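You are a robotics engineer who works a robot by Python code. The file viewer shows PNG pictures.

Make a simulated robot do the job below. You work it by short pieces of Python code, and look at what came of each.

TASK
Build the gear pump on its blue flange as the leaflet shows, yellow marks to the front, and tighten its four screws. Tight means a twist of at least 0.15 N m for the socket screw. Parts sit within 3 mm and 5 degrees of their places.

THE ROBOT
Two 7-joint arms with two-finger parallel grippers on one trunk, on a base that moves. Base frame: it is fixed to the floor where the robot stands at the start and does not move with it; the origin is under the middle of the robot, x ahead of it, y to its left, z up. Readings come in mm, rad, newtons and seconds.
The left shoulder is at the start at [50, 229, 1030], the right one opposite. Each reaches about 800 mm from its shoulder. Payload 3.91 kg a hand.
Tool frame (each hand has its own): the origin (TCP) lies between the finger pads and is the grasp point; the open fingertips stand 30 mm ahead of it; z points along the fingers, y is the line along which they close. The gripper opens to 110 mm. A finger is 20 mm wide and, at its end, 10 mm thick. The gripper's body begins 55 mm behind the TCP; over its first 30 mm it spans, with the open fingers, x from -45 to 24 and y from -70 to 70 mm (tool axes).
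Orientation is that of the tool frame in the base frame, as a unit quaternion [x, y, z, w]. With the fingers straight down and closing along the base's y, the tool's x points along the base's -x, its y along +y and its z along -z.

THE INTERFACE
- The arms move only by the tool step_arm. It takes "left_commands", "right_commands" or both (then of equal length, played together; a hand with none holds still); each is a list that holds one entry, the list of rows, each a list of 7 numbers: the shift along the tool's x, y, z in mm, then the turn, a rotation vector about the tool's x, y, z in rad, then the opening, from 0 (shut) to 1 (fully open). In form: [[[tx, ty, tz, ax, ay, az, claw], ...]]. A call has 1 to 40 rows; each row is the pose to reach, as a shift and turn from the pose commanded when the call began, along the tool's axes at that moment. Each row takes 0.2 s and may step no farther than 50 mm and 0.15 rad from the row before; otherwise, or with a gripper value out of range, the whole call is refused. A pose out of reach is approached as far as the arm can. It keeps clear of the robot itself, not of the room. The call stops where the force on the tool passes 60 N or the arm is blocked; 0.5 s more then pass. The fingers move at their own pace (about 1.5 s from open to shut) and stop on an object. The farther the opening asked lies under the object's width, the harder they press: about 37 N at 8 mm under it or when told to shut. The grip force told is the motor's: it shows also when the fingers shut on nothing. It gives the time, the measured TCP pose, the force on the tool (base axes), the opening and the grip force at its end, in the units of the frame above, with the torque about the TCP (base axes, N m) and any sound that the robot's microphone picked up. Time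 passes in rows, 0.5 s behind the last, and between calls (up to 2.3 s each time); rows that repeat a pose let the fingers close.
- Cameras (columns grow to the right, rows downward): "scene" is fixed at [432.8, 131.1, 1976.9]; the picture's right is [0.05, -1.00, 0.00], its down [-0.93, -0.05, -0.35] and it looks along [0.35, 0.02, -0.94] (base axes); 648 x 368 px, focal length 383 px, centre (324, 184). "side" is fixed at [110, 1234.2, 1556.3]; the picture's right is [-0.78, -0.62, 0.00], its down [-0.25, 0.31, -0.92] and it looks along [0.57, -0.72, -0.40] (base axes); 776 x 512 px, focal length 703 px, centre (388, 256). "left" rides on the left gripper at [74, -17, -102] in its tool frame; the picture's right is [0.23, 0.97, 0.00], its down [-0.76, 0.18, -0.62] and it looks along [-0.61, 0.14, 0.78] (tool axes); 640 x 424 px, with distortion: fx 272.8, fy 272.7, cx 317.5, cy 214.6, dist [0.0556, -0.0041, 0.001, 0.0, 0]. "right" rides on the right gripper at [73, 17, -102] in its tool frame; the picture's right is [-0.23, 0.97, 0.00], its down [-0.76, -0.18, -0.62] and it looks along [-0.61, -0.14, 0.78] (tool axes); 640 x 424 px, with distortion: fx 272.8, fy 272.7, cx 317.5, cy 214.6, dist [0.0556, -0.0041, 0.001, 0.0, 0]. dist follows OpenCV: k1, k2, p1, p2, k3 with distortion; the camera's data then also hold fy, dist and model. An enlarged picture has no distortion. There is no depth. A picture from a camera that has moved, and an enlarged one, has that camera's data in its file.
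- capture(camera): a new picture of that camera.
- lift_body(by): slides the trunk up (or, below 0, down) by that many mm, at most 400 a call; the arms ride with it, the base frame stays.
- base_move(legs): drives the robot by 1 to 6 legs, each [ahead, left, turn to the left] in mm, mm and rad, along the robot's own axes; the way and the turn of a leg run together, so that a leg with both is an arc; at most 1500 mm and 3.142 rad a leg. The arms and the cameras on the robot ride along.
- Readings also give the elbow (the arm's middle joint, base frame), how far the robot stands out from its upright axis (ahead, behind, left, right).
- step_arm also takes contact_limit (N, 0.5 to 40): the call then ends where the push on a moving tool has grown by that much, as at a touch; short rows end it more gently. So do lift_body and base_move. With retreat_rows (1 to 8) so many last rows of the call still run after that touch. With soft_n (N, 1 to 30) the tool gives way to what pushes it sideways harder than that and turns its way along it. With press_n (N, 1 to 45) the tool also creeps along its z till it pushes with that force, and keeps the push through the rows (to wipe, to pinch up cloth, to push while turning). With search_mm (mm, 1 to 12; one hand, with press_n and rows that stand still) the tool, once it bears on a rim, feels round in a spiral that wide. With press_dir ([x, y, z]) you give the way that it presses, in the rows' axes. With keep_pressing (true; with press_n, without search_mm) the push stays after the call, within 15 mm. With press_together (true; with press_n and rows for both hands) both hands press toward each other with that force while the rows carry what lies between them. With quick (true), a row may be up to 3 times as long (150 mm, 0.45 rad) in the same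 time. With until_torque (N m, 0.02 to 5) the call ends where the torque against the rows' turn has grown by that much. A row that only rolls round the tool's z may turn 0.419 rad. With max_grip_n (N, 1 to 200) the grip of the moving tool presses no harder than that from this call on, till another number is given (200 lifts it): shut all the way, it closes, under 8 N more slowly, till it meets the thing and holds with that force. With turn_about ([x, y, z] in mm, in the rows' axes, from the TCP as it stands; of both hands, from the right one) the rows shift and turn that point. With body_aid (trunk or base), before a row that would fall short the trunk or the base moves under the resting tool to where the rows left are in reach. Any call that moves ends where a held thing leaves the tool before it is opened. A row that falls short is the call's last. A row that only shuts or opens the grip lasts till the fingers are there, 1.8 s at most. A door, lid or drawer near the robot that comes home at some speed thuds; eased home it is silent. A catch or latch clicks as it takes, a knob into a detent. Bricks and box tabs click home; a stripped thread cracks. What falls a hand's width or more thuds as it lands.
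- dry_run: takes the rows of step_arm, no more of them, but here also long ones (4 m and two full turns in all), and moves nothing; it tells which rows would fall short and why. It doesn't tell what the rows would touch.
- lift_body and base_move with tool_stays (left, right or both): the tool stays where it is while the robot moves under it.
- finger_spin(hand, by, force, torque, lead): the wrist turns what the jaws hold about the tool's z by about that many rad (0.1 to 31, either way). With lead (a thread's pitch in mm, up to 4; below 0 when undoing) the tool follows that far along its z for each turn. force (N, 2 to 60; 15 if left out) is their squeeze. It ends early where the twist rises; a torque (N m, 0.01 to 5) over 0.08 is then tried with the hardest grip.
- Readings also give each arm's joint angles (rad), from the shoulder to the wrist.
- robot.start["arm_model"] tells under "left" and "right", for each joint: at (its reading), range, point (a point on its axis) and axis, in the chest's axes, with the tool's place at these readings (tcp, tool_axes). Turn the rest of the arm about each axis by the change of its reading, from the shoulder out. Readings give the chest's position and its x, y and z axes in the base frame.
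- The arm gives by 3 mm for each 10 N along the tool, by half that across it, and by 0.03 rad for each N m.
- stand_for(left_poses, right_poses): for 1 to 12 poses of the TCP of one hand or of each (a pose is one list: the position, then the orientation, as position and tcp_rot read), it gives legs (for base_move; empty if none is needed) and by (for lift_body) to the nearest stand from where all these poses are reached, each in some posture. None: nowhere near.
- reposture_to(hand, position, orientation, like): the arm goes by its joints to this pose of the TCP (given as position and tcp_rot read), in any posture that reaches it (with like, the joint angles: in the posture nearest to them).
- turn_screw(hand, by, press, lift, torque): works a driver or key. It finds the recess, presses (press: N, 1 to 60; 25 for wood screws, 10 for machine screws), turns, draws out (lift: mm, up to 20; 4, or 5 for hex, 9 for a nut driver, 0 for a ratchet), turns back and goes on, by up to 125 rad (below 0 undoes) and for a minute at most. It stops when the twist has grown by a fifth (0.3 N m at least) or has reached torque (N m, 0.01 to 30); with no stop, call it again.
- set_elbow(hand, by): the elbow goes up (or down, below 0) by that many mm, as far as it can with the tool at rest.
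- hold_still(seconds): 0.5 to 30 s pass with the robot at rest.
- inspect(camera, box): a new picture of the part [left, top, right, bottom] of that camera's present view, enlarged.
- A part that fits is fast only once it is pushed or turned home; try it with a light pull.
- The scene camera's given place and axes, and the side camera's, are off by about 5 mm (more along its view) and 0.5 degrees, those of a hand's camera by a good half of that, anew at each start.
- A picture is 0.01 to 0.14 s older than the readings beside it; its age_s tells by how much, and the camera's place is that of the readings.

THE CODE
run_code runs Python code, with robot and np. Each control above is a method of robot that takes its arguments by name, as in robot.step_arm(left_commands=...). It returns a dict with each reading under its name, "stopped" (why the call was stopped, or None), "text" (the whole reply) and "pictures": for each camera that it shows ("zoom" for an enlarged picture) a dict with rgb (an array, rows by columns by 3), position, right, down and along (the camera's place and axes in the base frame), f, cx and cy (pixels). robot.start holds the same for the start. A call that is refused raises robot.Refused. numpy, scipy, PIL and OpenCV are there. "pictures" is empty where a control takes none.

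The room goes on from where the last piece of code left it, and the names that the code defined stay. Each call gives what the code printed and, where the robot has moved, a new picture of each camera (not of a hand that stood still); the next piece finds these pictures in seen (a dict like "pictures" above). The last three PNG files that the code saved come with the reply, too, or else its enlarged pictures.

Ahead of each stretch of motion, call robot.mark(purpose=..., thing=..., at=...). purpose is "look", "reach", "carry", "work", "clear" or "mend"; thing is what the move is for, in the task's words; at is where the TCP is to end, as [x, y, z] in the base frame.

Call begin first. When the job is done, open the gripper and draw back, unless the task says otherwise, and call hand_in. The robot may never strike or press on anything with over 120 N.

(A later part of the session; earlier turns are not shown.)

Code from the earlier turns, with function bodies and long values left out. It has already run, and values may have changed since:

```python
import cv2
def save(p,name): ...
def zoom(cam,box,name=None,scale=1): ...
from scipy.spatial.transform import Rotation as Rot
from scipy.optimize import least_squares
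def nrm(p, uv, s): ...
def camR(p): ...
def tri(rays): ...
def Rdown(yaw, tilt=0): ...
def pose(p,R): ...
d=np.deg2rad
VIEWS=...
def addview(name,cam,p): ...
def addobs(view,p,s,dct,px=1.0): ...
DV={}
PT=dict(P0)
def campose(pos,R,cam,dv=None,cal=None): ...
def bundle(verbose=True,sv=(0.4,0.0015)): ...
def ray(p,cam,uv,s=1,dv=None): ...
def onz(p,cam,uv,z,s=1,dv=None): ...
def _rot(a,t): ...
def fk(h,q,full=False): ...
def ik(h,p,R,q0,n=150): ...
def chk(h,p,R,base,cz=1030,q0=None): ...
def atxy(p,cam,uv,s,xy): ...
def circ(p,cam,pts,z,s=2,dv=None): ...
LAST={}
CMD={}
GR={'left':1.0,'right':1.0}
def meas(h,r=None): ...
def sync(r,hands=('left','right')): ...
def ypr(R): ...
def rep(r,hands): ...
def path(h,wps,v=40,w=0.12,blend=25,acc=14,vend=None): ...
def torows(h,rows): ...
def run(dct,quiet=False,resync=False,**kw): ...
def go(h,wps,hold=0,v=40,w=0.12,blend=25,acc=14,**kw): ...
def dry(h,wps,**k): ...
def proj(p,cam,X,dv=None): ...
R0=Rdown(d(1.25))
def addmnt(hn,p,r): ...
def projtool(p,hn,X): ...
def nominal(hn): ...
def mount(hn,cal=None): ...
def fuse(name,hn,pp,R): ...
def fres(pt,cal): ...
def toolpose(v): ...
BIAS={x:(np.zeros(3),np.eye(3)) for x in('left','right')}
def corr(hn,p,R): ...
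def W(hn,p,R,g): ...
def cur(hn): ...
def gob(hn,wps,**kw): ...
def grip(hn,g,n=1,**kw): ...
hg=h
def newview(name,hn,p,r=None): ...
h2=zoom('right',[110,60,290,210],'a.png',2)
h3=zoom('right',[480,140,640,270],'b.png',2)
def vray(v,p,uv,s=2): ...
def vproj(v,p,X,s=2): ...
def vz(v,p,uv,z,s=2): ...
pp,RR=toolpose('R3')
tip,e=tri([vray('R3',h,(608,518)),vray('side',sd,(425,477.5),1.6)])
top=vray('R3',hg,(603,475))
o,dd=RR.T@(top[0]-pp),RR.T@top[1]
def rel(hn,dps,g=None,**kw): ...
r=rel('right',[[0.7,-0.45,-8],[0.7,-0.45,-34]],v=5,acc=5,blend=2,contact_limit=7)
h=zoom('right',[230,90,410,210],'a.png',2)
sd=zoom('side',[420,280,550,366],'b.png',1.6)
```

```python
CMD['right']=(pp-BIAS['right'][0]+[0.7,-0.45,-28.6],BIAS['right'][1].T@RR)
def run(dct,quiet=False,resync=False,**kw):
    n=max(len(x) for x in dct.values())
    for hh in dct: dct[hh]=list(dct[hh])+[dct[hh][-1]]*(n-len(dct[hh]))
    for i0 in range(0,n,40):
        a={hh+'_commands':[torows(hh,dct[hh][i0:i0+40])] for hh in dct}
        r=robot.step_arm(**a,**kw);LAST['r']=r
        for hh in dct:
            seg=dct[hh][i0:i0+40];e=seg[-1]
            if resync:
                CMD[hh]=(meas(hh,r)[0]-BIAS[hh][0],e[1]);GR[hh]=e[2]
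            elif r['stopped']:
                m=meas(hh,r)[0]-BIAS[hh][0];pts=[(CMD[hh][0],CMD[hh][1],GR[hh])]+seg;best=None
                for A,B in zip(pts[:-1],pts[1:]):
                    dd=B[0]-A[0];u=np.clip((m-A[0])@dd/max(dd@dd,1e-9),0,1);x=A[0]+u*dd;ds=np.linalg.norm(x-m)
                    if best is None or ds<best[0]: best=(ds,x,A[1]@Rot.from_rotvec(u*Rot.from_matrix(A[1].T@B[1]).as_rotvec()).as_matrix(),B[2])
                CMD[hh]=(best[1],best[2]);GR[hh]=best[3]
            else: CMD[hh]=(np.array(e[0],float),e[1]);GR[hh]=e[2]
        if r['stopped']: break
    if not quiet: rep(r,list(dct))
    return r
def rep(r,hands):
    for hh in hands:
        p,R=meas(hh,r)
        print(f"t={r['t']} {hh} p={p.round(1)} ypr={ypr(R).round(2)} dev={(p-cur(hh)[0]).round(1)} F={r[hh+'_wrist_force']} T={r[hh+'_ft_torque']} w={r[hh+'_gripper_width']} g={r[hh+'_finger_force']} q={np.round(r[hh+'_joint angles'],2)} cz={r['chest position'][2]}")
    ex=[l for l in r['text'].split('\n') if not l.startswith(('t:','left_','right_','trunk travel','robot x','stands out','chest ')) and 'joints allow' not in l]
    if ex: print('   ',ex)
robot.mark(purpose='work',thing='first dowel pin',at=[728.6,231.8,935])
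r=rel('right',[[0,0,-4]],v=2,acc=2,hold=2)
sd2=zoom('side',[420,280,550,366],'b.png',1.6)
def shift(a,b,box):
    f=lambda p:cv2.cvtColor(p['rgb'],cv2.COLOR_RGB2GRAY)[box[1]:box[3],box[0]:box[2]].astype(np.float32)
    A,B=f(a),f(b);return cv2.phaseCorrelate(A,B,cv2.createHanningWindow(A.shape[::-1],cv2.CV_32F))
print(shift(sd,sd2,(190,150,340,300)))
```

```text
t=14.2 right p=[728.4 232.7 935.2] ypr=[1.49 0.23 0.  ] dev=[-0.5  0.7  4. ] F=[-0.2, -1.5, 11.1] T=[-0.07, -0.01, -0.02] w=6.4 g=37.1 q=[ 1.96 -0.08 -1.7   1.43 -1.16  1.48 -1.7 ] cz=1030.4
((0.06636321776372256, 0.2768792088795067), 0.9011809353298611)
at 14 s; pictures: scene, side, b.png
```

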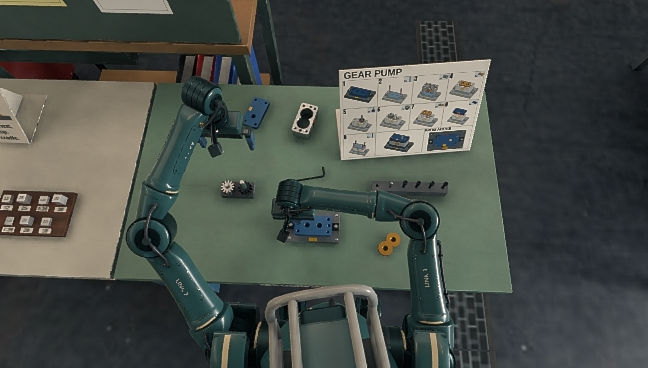

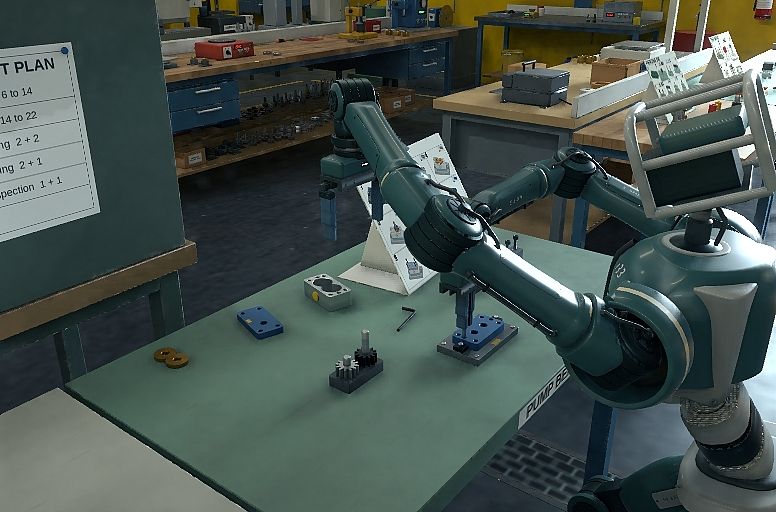

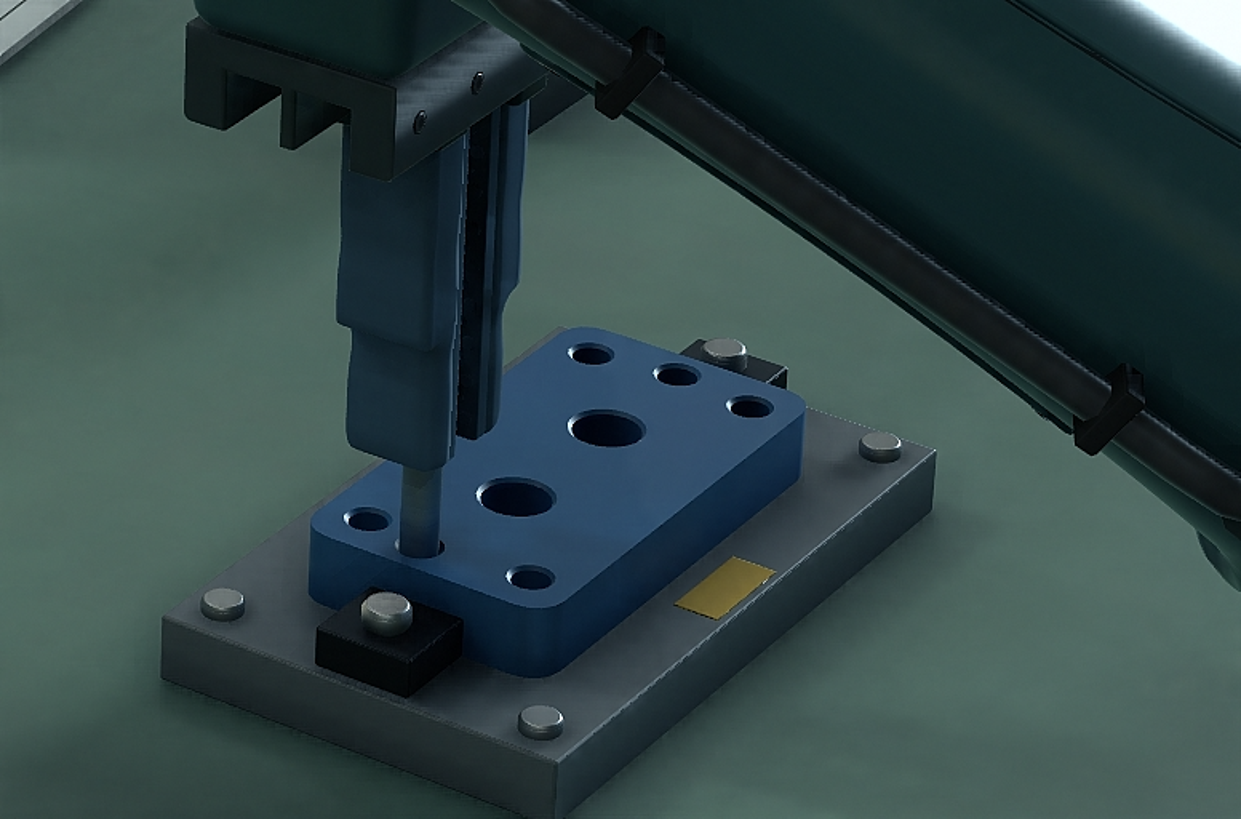

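```python
robot.mark(purpose='clear',thing='first dowel pin',at=[728.6,231.8,970])
p_,R_=CMD['right']
r=run({'right':[(p_+[0,0,3.6],R_,0),(p_+[0,0,3.6],R_,0.17)]},quiet=True)
robot.mark(purpose='reach',thing='second dowel pin',at=[858.9,-43,923])
p_,R_=cur('right')
r=gob('right',[(p_+[0,0,42],R_,0.2),([858.9,-43.2,972],R0,0.2),([858.9,-43.2,923],R0,0.17)],blend=16)
h=zoom('right',[200,110,410,250],'a.png',2)
sd=zoom('side',[420,280,550,366],'b.png',1.6)
```

```text
t=18.1 right p=[860.1 -43.  923.7] ypr=[ 1.15 -0.23  0.11] dev=[1.2 0.2 0.7] F=[-0.1, -0.6, -0.3] T=[0.01, -0.02, -0.02] w=18.6 g=0.0 q=[ 1.88  0.58 -1.77  1.5  -1.31  1.56 -2.28] cz=1032.4
at 18 s; pictures: scene, right, side, a.png, b.png
```

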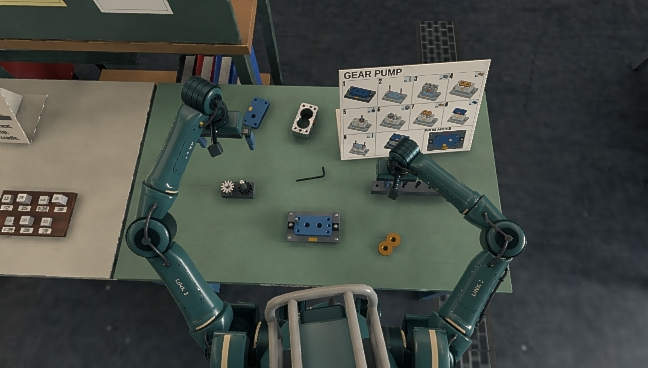

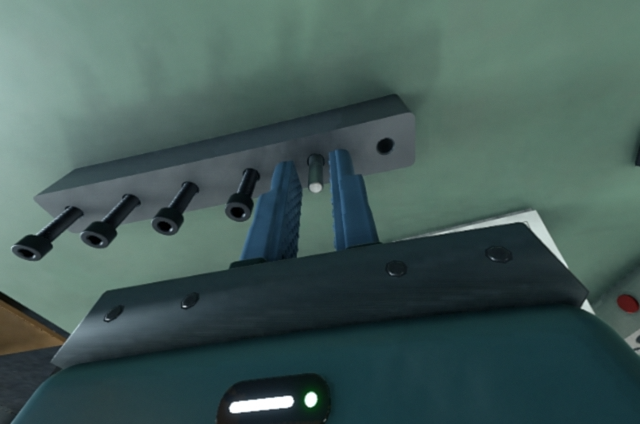

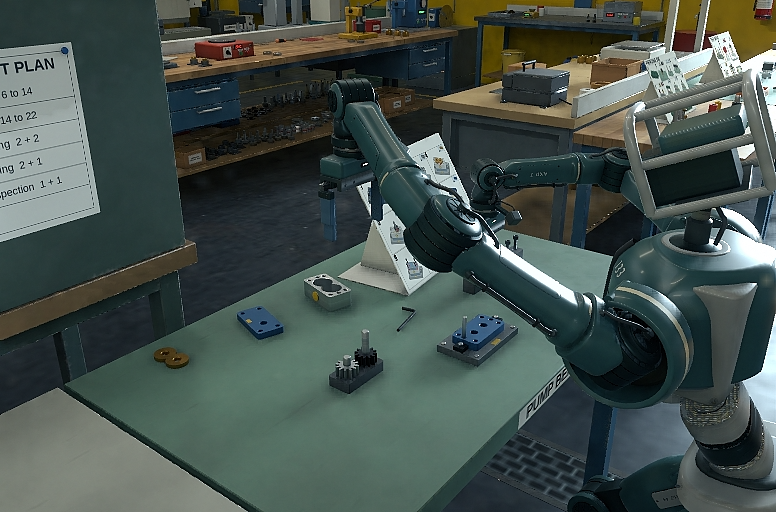

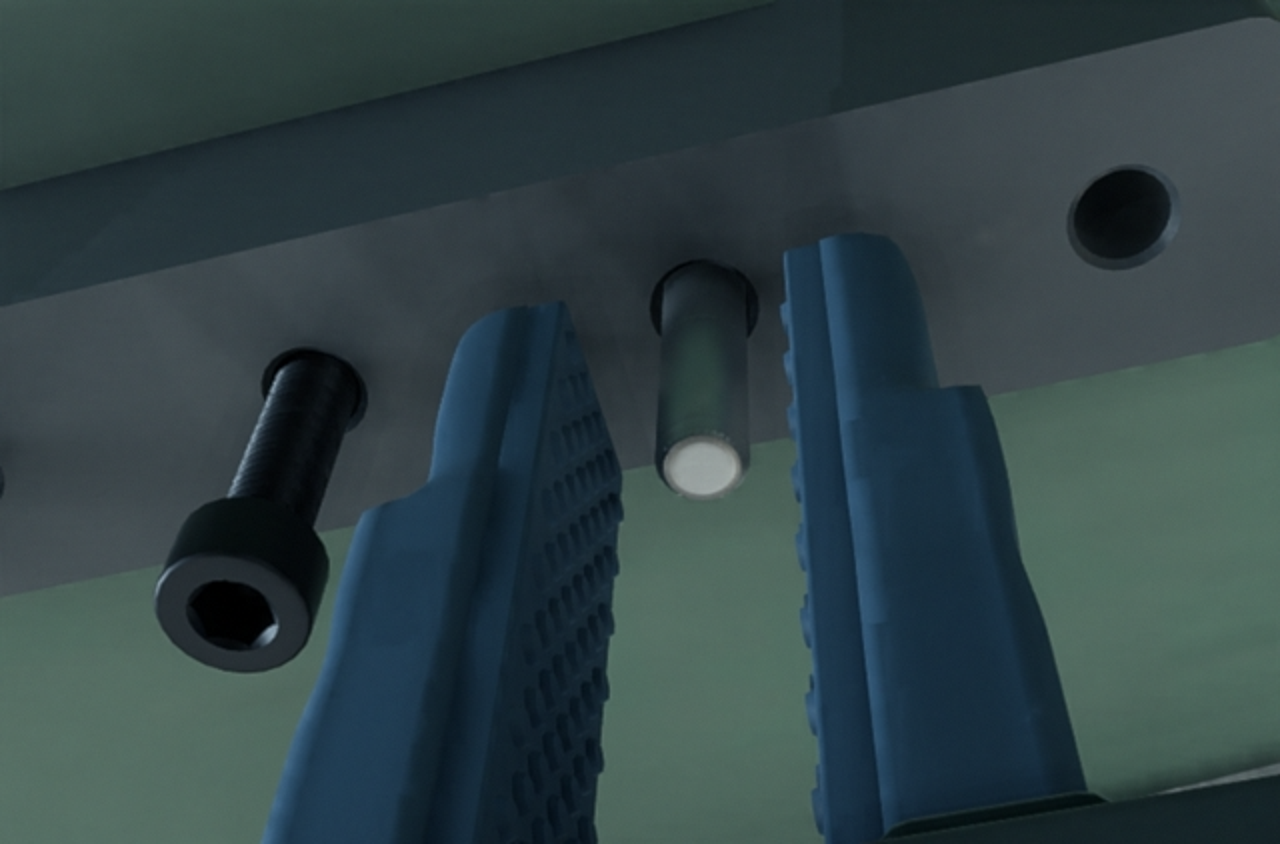

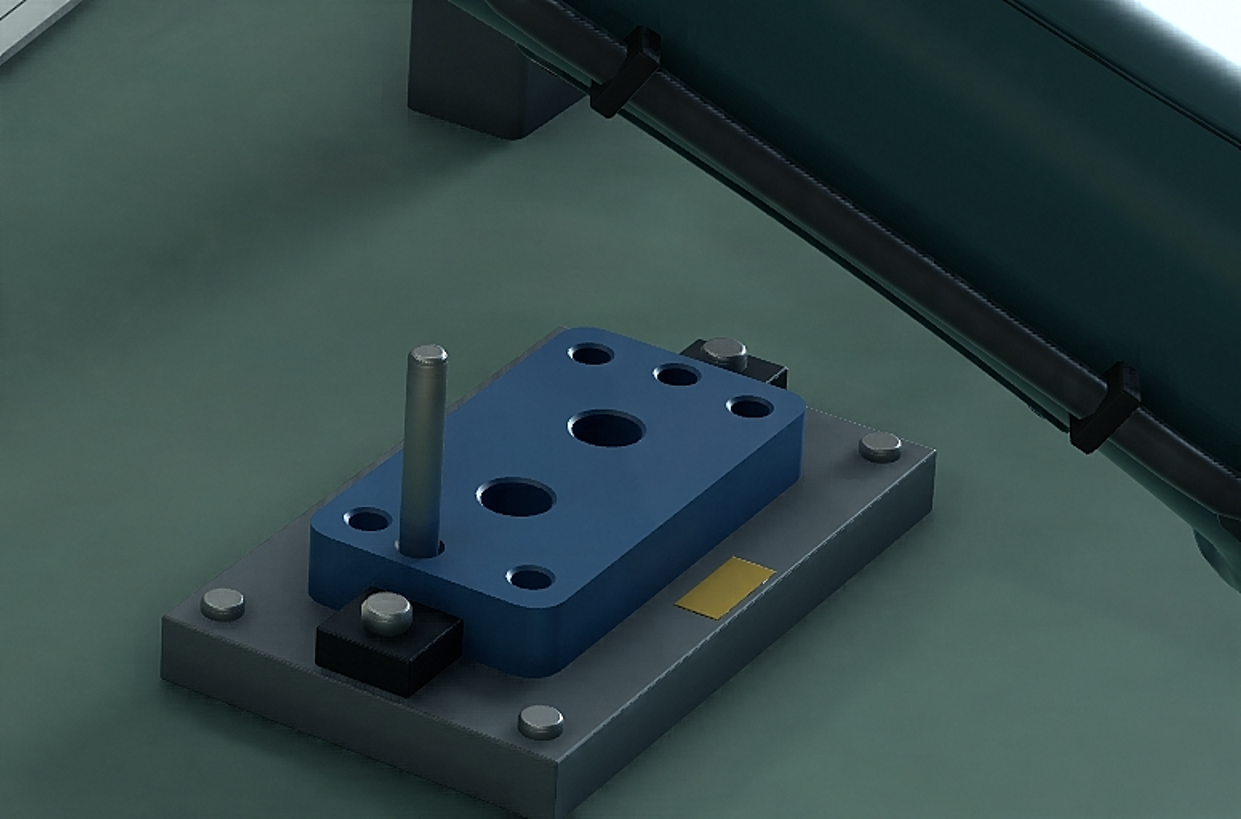

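```python
def locate(name,hn,items,r=None,show=True,px=1.5):
    newview(name,hn,items[0][0],r);V=VIEWS[name]
    X=[];N=[];F=[];K=[]
    for p,dct in items:
        for k,uv in dct.items(): X.append(PT[k]);N.append(nrm(p,uv,2));F.append(p['f']*2);K.append(k)
    X=np.array(X);N=np.array(N);F=np.array(F)[:,None]
    def res(dv):
        o,R=campose(V['pos'],V['R'],hn,dv);q=(X-o)@R
        return np.r_[((q[:,:2]/q[:,2:]-N)*F/px).ravel(),dv/np.array([.6]*3+[.0015]*3)]
    s=least_squares(res,np.zeros(6),x_scale=[1,1,1,.002,.002,.002]);DV[name]=s.x
    pp,RR=toolpose(name)
    if show: print(name,'tool',pp.round(2),ypr(RR).round(2),'dv',s.x[:3].round(2),np.rad2deg(s.x[3:]).round(2),'res px',dict(zip(K,(res(s.x)[:-6].reshape(-1,2)*px).round(1).tolist())))
    return pp,RR
pp,RR=locate('R4','right',[(h,{'pin2':(702.5,467),'s1':(232,614),'rh1':(1123.5,217)})])
off=RR.T@(PT['pin2']-pp);print('pin2 top in tool',off)
```

```text
R4 tool [860.   -43.77 922.98] [ 1.13 -0.19  0.05] dv [-0.06  0.13 -0.69] [-0.04  0.02  0.06] res px {'pin2': [0.1, -0.2], 's1': [0.9, 0.9], 'rh1': [-1.1, -1.1]}
pin2 top in tool [ 1.149  0.834 11.82 ]
at 18 s; pictures: none, as the robot has not moved
```

```python
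corr('right',pp,RR)
p_,R_=CMD['right']
r=run({'right':[(p_+[-1.1,0.8,0],R_,0.12),(p_+[-1.1,0.8,0],R_,0.0)]})
def chain(hn,*segs):
    """segs: (waypoints in world, path options); joined without a stop"""
    sv_=CMD[hn];g_=GR[hn];out=[]
    for wps,kw in segs:
        rows=path(hn,[W(hn,*x) for x in wps],**kw);out+=rows;CMD[hn]=rows[-1][:2];GR[hn]=rows[-1][2]
    CMD[hn]=sv_;GR[hn]=g_;return out
robot.mark(purpose='carry',thing='second dowel pin',at=[725.4,137.4,935])
p_,R_=cur('right')
tg=PT['fPR'].copy();tg[2]=957
rows=chain('right',([(p_+[0,0,34],R_,0)],dict(v=14,acc=8)),([(p_+[0,0,60],R_,0),(tg+[0,0,24],R_,0),(tg,R_,0)],dict(blend=18)))
r=run({'right':rows+[rows[-1]]})
h=zoom('right',[240,70,460,200],'a.png',2)
sd=zoom('side',[420,280,550,366],'b.png',1.6)
```

```text
t=18.8 right p=[857.9 -43.2 922.9] ypr=[ 1.15 -0.23  0.11] dev=[-1.  -0.2 -0.1] F=[1.4, 0.3, -0.7] T=[-0.02, -0.03, -0.02] w=6.4 g=37.2 q=[ 1.88  0.58 -1.77  1.5  -1.31  1.56 -2.27] cz=1032.4
t=22.0 right p=[725.5 137.2 956. ] ypr=[ 1.15 -0.23  0.11] dev=[ 0.1 -0.2 -1. ] F=[-0.1, -0.6, -0.5] T=[-0.01, 0.01, 0.03] w=6.4 g=37.2 q=[ 2.    0.23 -1.67  1.73 -1.16  1.51 -1.7 ] cz=1029.5
at 22 s; pictures: scene, right, side, a.png, b.png
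```

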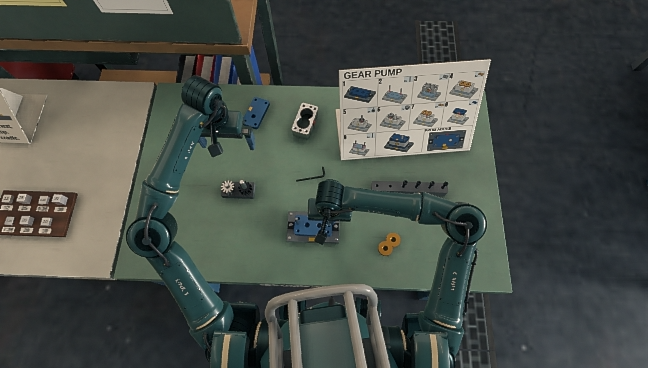

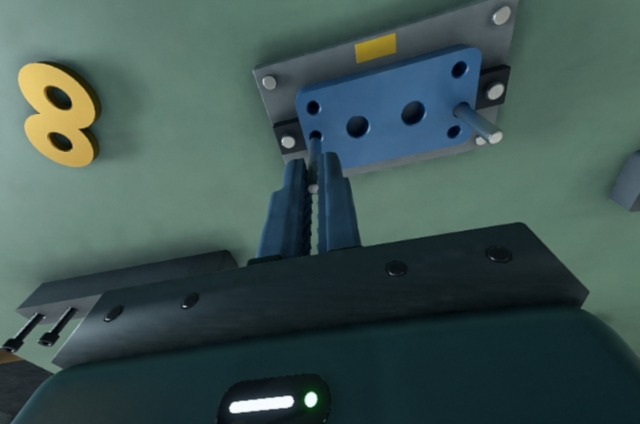

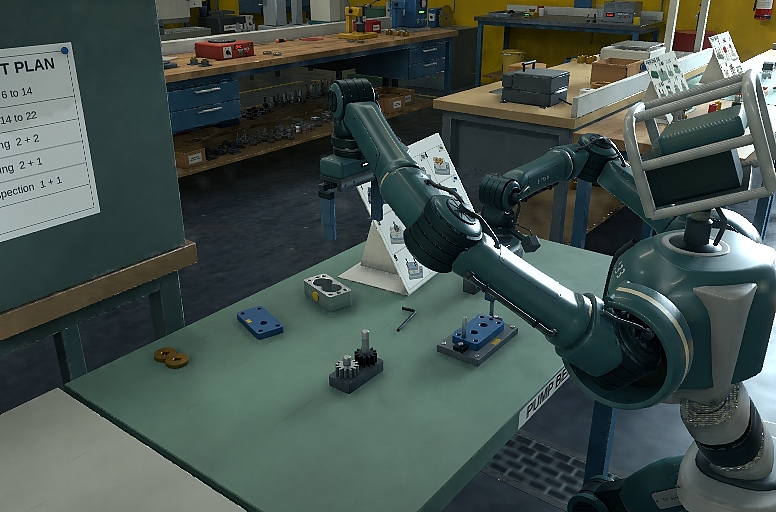

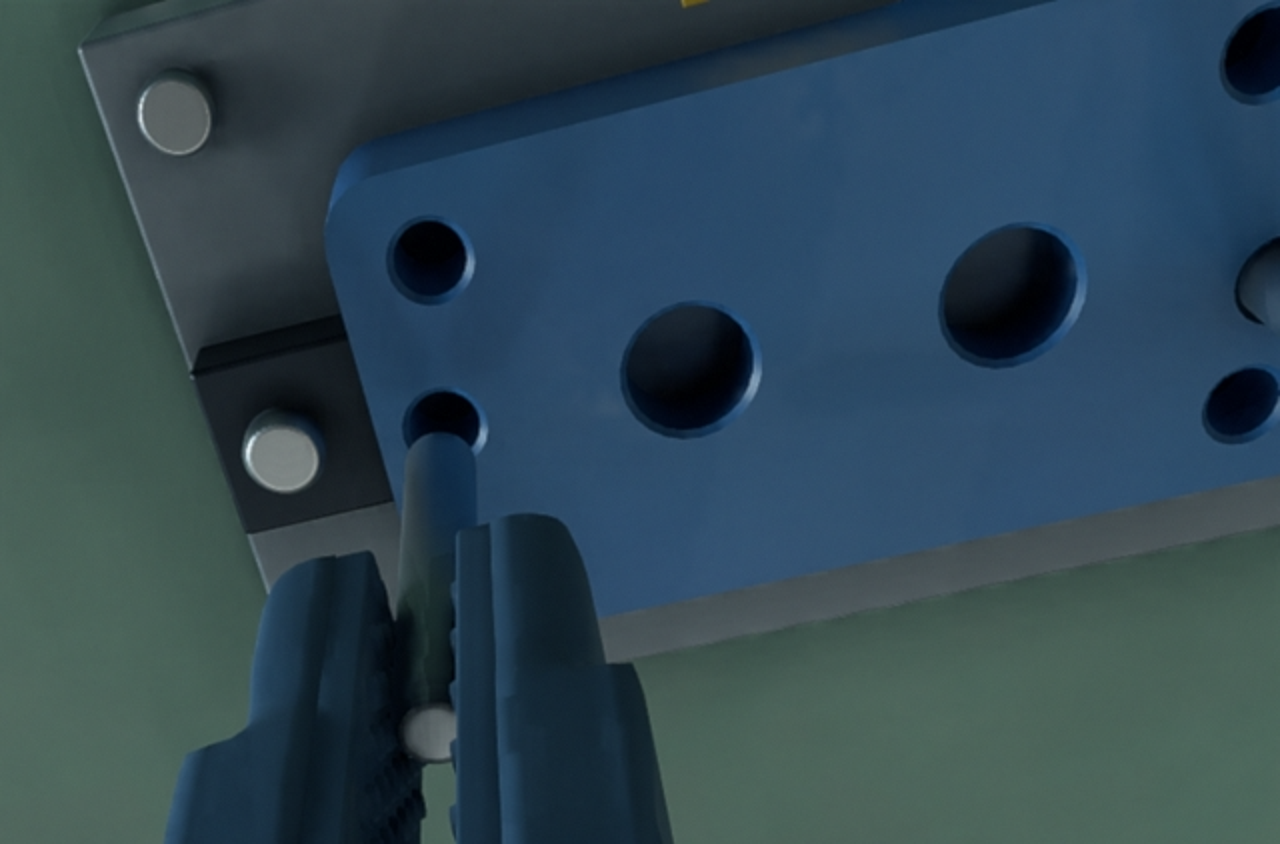

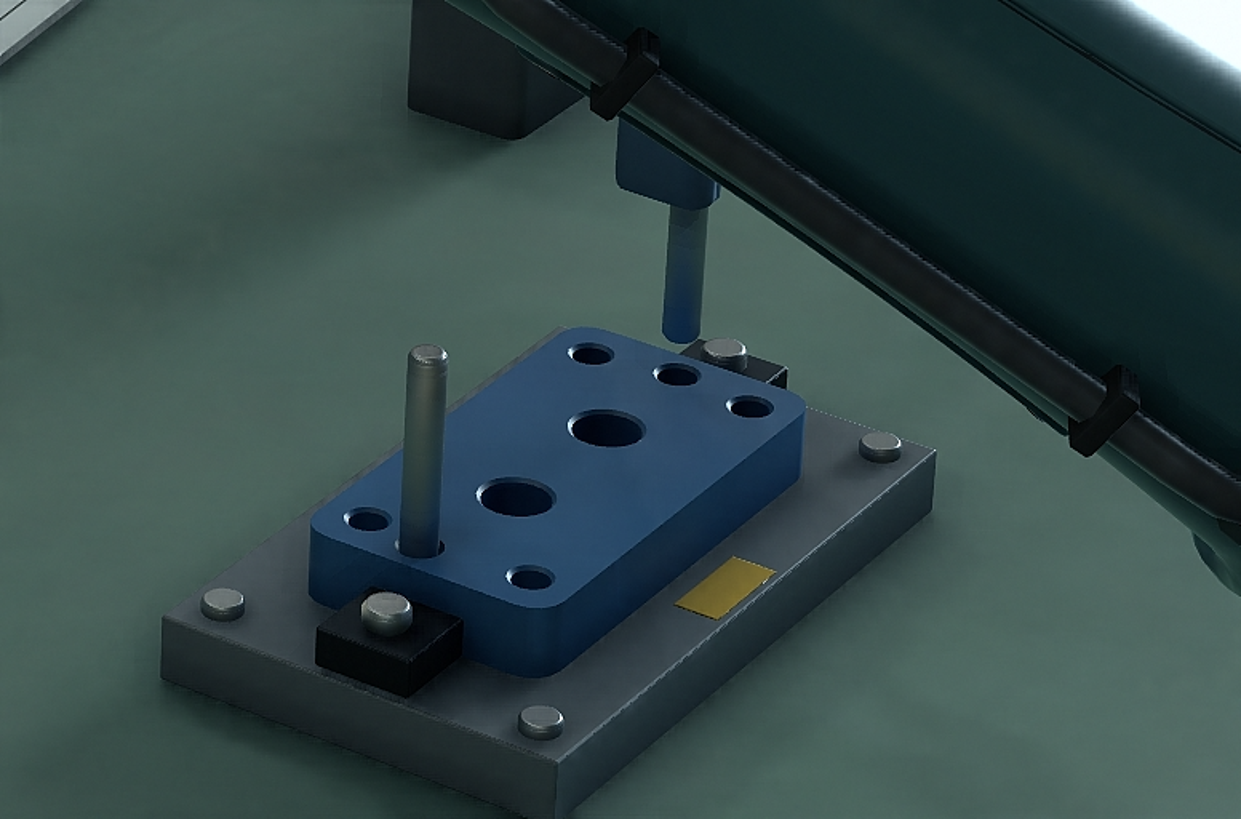

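```python
pp,RR=locate('R5','right',[(h,{'fFR':(431,259.5),'fR':(691.5,369.5),'fL':(1012.5,294.5),'fBL':(1243,404),'bFR':(174.5,117),'cR':(281,457)})])
tip,e=tri([vray('R5',h,(441,468)),vray('side',sd,(681,333.5),1.6)]);print(tip,e,PT['fPR'],'in tool',RR.T@(tip-pp))
dl=PT['fPR']-tip;print(dl)
hb1=zoom('right',[0,45,150,180],'c.png',2)
if np.linalg.norm(dl[:2])<1.5:
    corr('right',pp,RR)
    r=rel('right',[[dl[0],dl[1],-4],[dl[0],dl[1],dl[2]-16]],v=5,acc=5,blend=2,contact_limit=10)
    print('sunk',tip[2]-(pp[2]-meas('right')[0][2])-PT['fPR'][2])
    sd=zoom('side',[420,280,550,366],'b.png',1.6)
```

```text
R5 tool [725.89 136.74 956.84] [ 1.03 -0.26  0.18] dv [0.04 0.28 0.41] [ 0.05  0.01 -0.04] res px {'fFR': [-0.8, 1.8], 'fR': [-1.0, 0.6], 'fL': [-0.6, 1.2], 'fBL': [1.5, -0.6], 'bFR': [0.5, -1.8], 'cR': [0.6, -1.2]}
[725.692 136.817 889.617] [np.float64(0.2910252161524325), np.float64(0.2910252161526736)] [725.357 137.426 880.145] in tool [ 0.502 -0.125 67.219]
[-0.335  0.61  -9.472]
t=24.1 right p=[726.  137.3 935.4] ypr=[ 1.15 -0.23  0.11] dev=[ 0.4 -0.   0. ] F=[-0.1, -0.2, 1.5] T=[0.0, -0.05, -0.01] w=6.4 g=37.0 q=[ 1.99  0.22 -1.71  1.75 -1.18  1.46 -1.69] cz=1029.2
    ["stopped in row 6 (right hand): the force on the tool changed by as much as was asked; the commanded pose now lies on the row's line, as far along as the tool got"]
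sunk -11.965692901409057
at 24 s; pictures: scene, right, side, c.png, b.png
```

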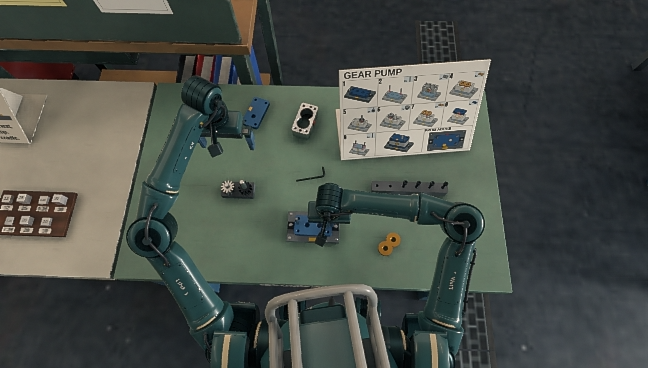

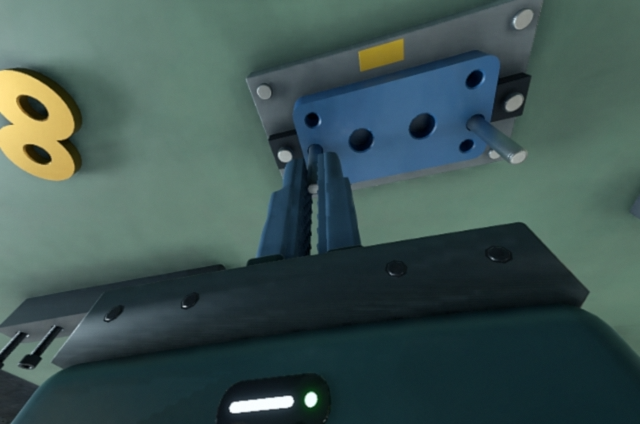

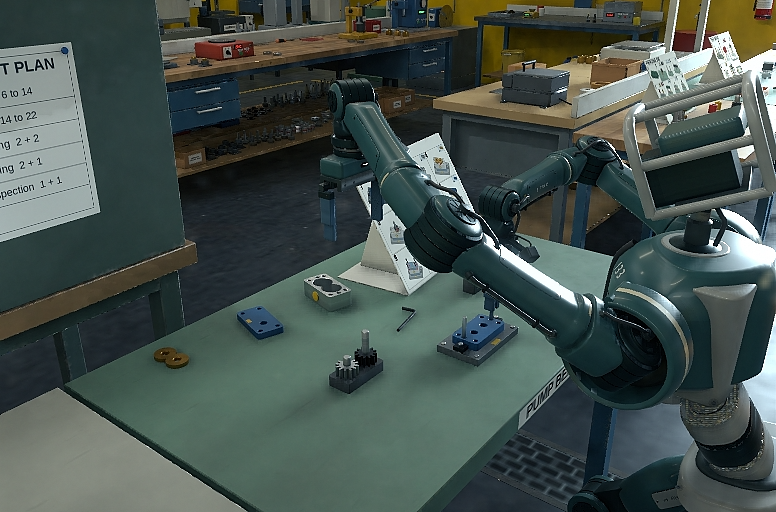

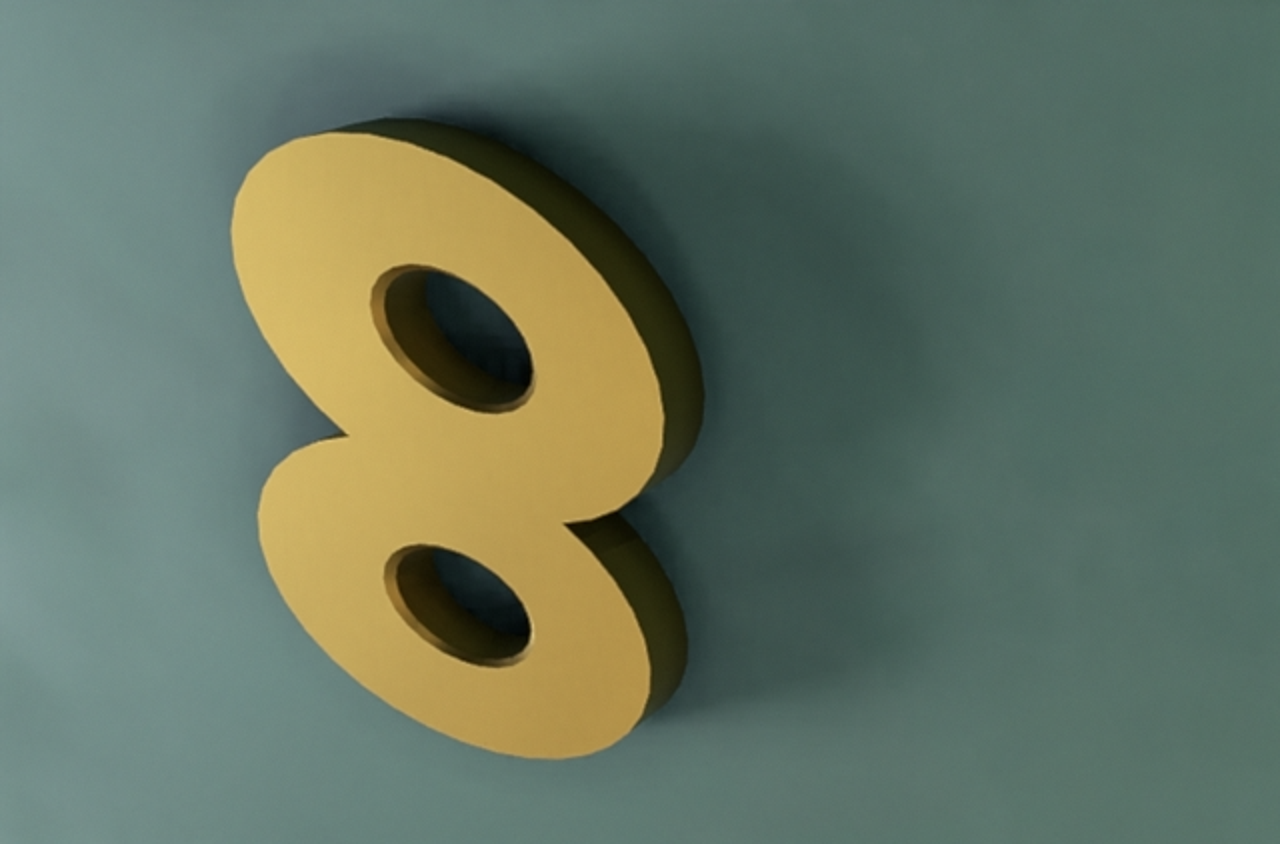

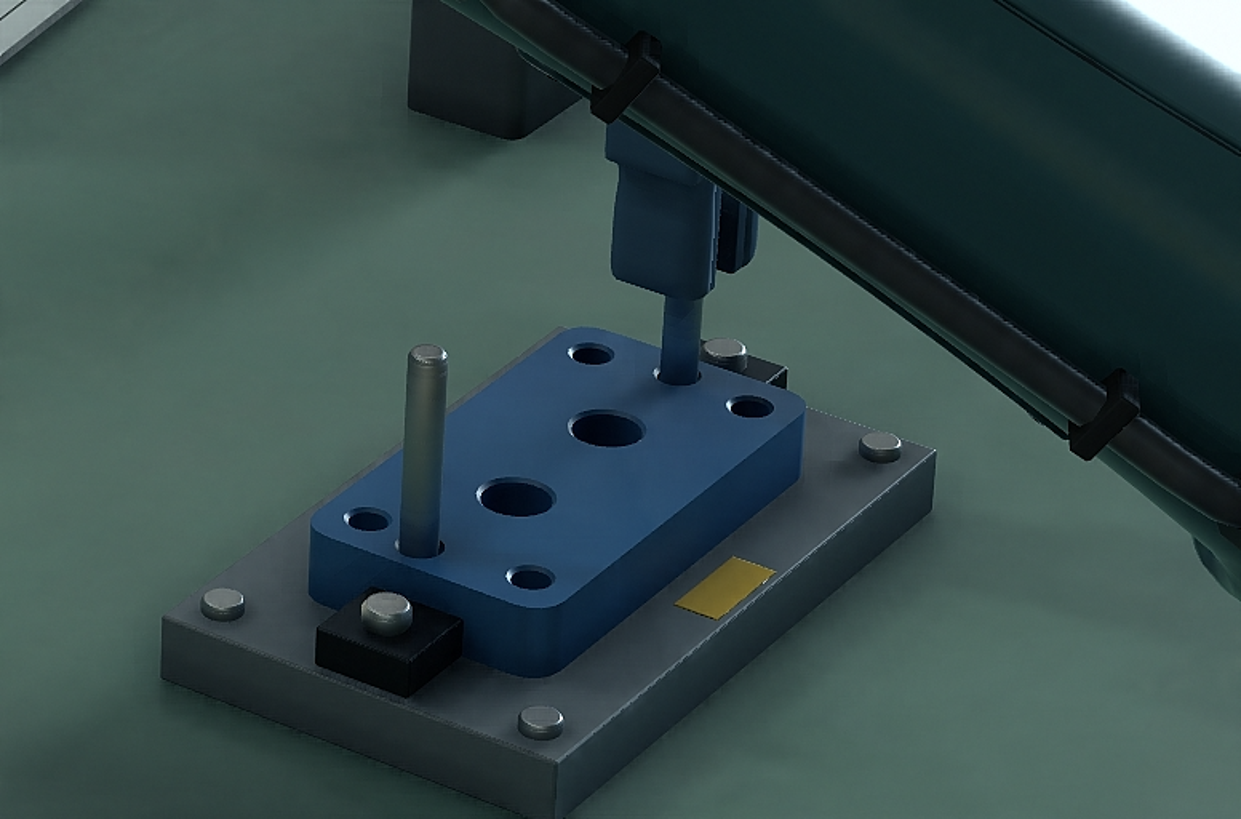

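```python
addobs('R5',h,2,{'fFR':(431,259.5),'fR':(691.5,369.5),'fL':(1012.5,294.5),'fBL':(1243,404),'bFR':(174.5,117),'cR':(281,457)},1.5)
addobs('R5',hb1,2,{'b1b':(453,339),'b1a':(459,606)},3)
robot.mark(purpose='clear',thing='second dowel pin',at=[770,-2,1000])
r=grip('right',0.17,quiet=True)
p_,R_=cur('right')
r=gob('right',[(p_+[0,0,48],R_,0.2),([770,-2,1000],Rdown(d(-4)),0.5)],blend=16)
sdp=zoom('side',[420,280,550,366],'a.png',1.6)
scp=zoom('scene',[270,196,370,253],'b.png',2)
```

```text
t=27.1 right p=[ 768.6   -1.8 1001.8] ypr=[-3.78  0.11 -0.12] dev=[-1.4  0.2  1.8] F=[0.4, -0.2, -0.1] T=[-0.02, 0.0, 0.0] w=54.8 g=0.0 q=[ 2.05  0.6  -1.67  1.76 -1.15  1.67 -1.92] cz=1029.7
at 27 s; pictures: scene, right, side, a.png, b.png
```

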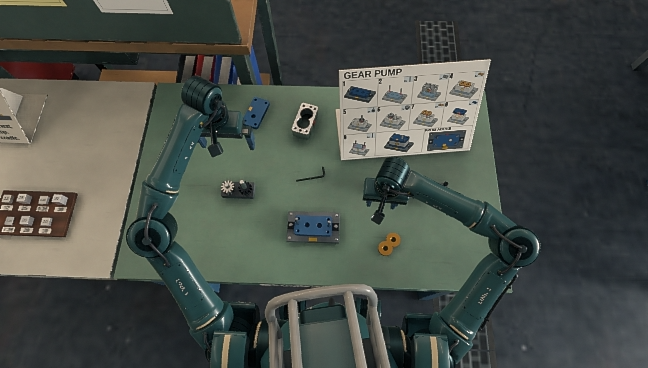

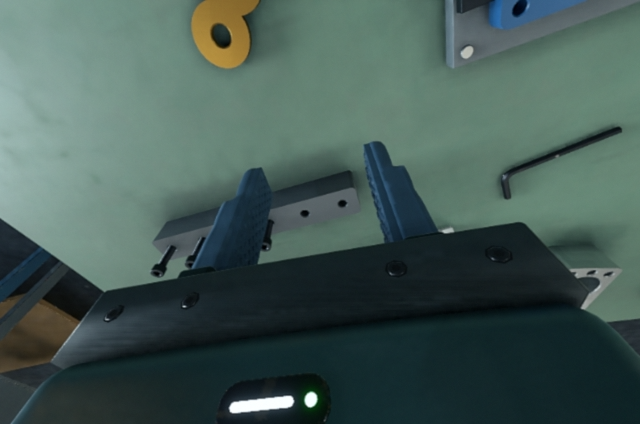

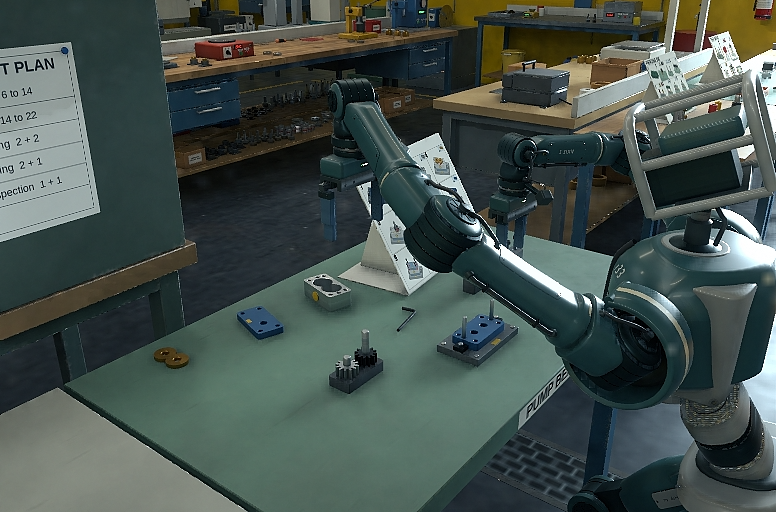

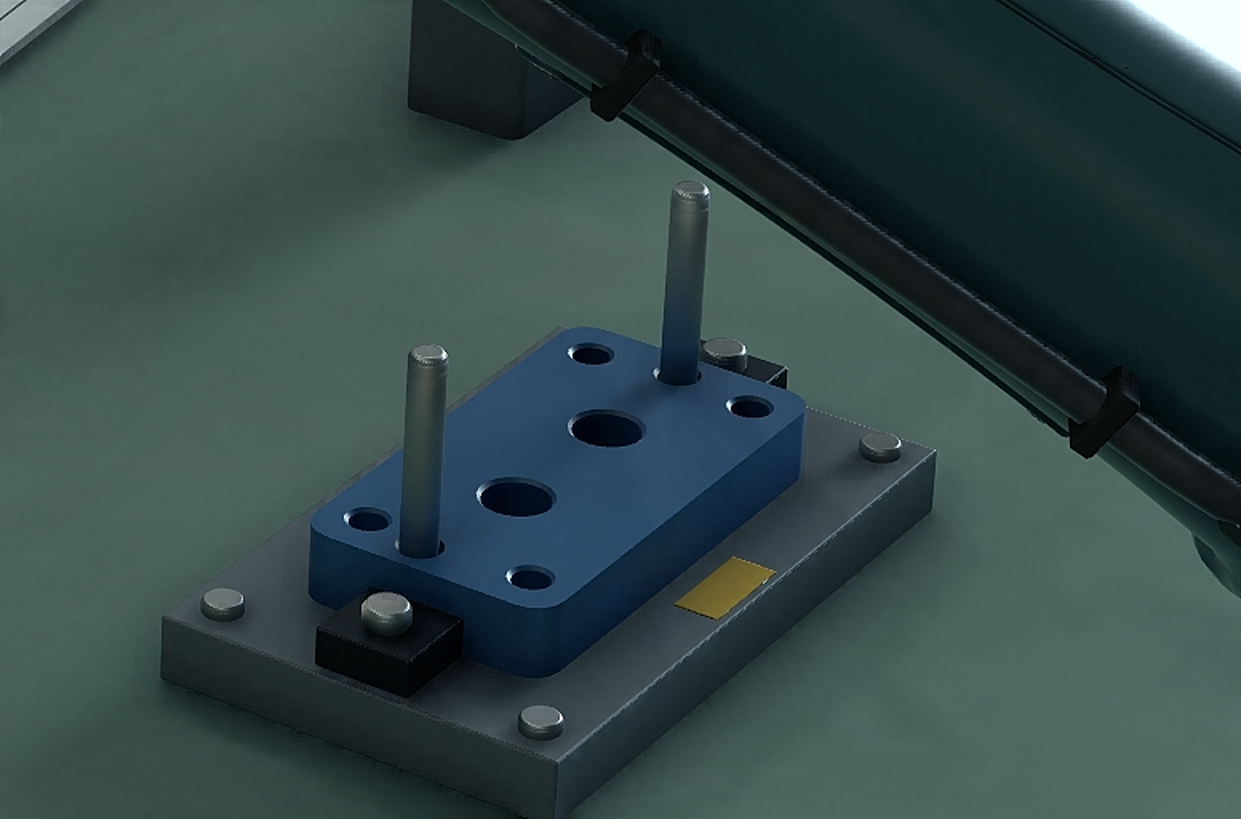

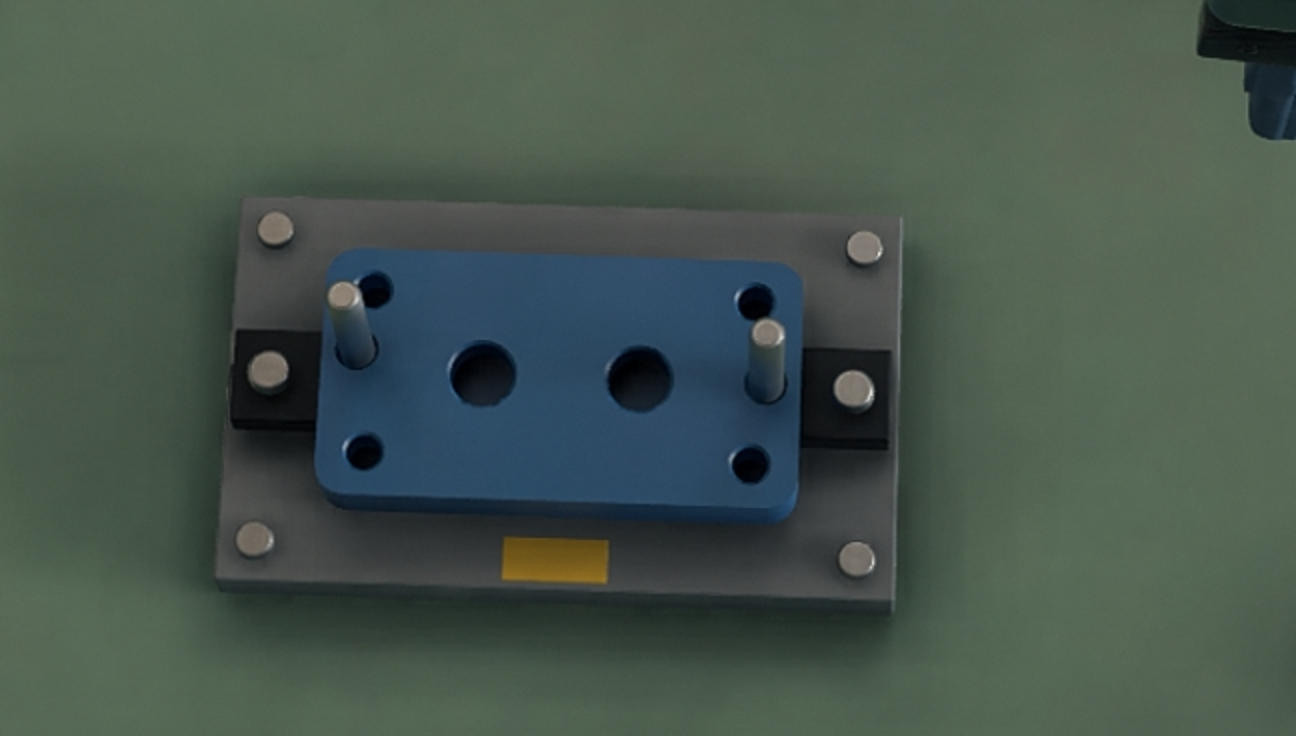

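```python
for k,a,b in [('tPL',(344,294),(429,352)),('tPR',(768.5,331),(690,187.5))]:
    PT[k],e=tri([vray('scene',scp,a),vray('side',sdp,b,1.6)]);print(k,PT[k],e)
    addobs('scene',scp,2,{k:a});addobs('side',sdp,1.6,{k:b})
def leg_to(tgt):
    r=LAST['r'];c=np.array(r['chest position'][:2]);ax=np.array(r['chest axes'])[0];hd=np.arctan2(ax[1],ax[0])
    th=tgt[2]-hd;D=Rot.from_euler('z',-hd).as_matrix()[:2,:2]@(np.array(tgt[:2])-c)
    V=np.eye(2) if abs(th)<1e-4 else np.array([[np.sin(th),-(1-np.cos(th))],[1-np.cos(th),np.sin(th)]])/th
    return [*map(float,np.linalg.solve(V,D)),float(th)]
lg=leg_to((402,305,d(-37)));print(lg)
robot.mark(purpose='reach',thing='pump housing',at=[1082,235,889])
r=robot.base_move(legs=[lg]);sync(r)
for x in BIAS: BIAS[x]=(np.zeros(3),np.eye(3))
rep(r,['left','right']);print(r['chest position'],r['chest axes'],r['stopped'])
```

```text
tPL [728.78  231.298 923.984] [np.float64(0.11290972894862406), np.float64(0.11290972894848697)]
tPR [725.42  137.031 923.93 ] [np.float64(0.019846875757844544), np.float64(0.01984687575770134)]
[-5.560522769833053, 194.85274052384435, -0.6444718239702345]
t=33.2 left p=[ 955.5  268.1 1150.5] ypr=[-28.35   0.     0.  ] dev=[0. 0. 0.] F=[-0.2, 0.1, -0.6] T=[0.03, -0.02, -0.01] w=109.9 g=0.1 q=[ 2.29  0.56 -1.83  1.   -1.13  2.01 -2.69] cz=1031.7
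t=33.2 right p=[692.8 -43.7 999.3] ypr=[-32.05   0.05  -0.25] dev=[0. 0. 0.] F=[0.4, -0.1, 0.7] T=[-0.02, 0.01, 0.03] w=54.8 g=0.0 q=[ 2.05  0.6  -1.67  1.76 -1.15  1.67 -1.92] cz=1031.7
    ['stops so far: 1', "stopped in leg 1: the robot was blocked (the scanner: something stands in the base's way); the commanded pose is now the measured one"]
[380.4, 264.3, 1031.7] [[0.8793, -0.4763, 0.0], [0.4763, 0.8793, 0.0], [0.0, 0.0, 1.0]] stopped in leg 1: the robot was blocked (the scanner: something stands in the base's way); the commanded pose is now the measured one
at 33 s; pictures: scene, right, left, side
```

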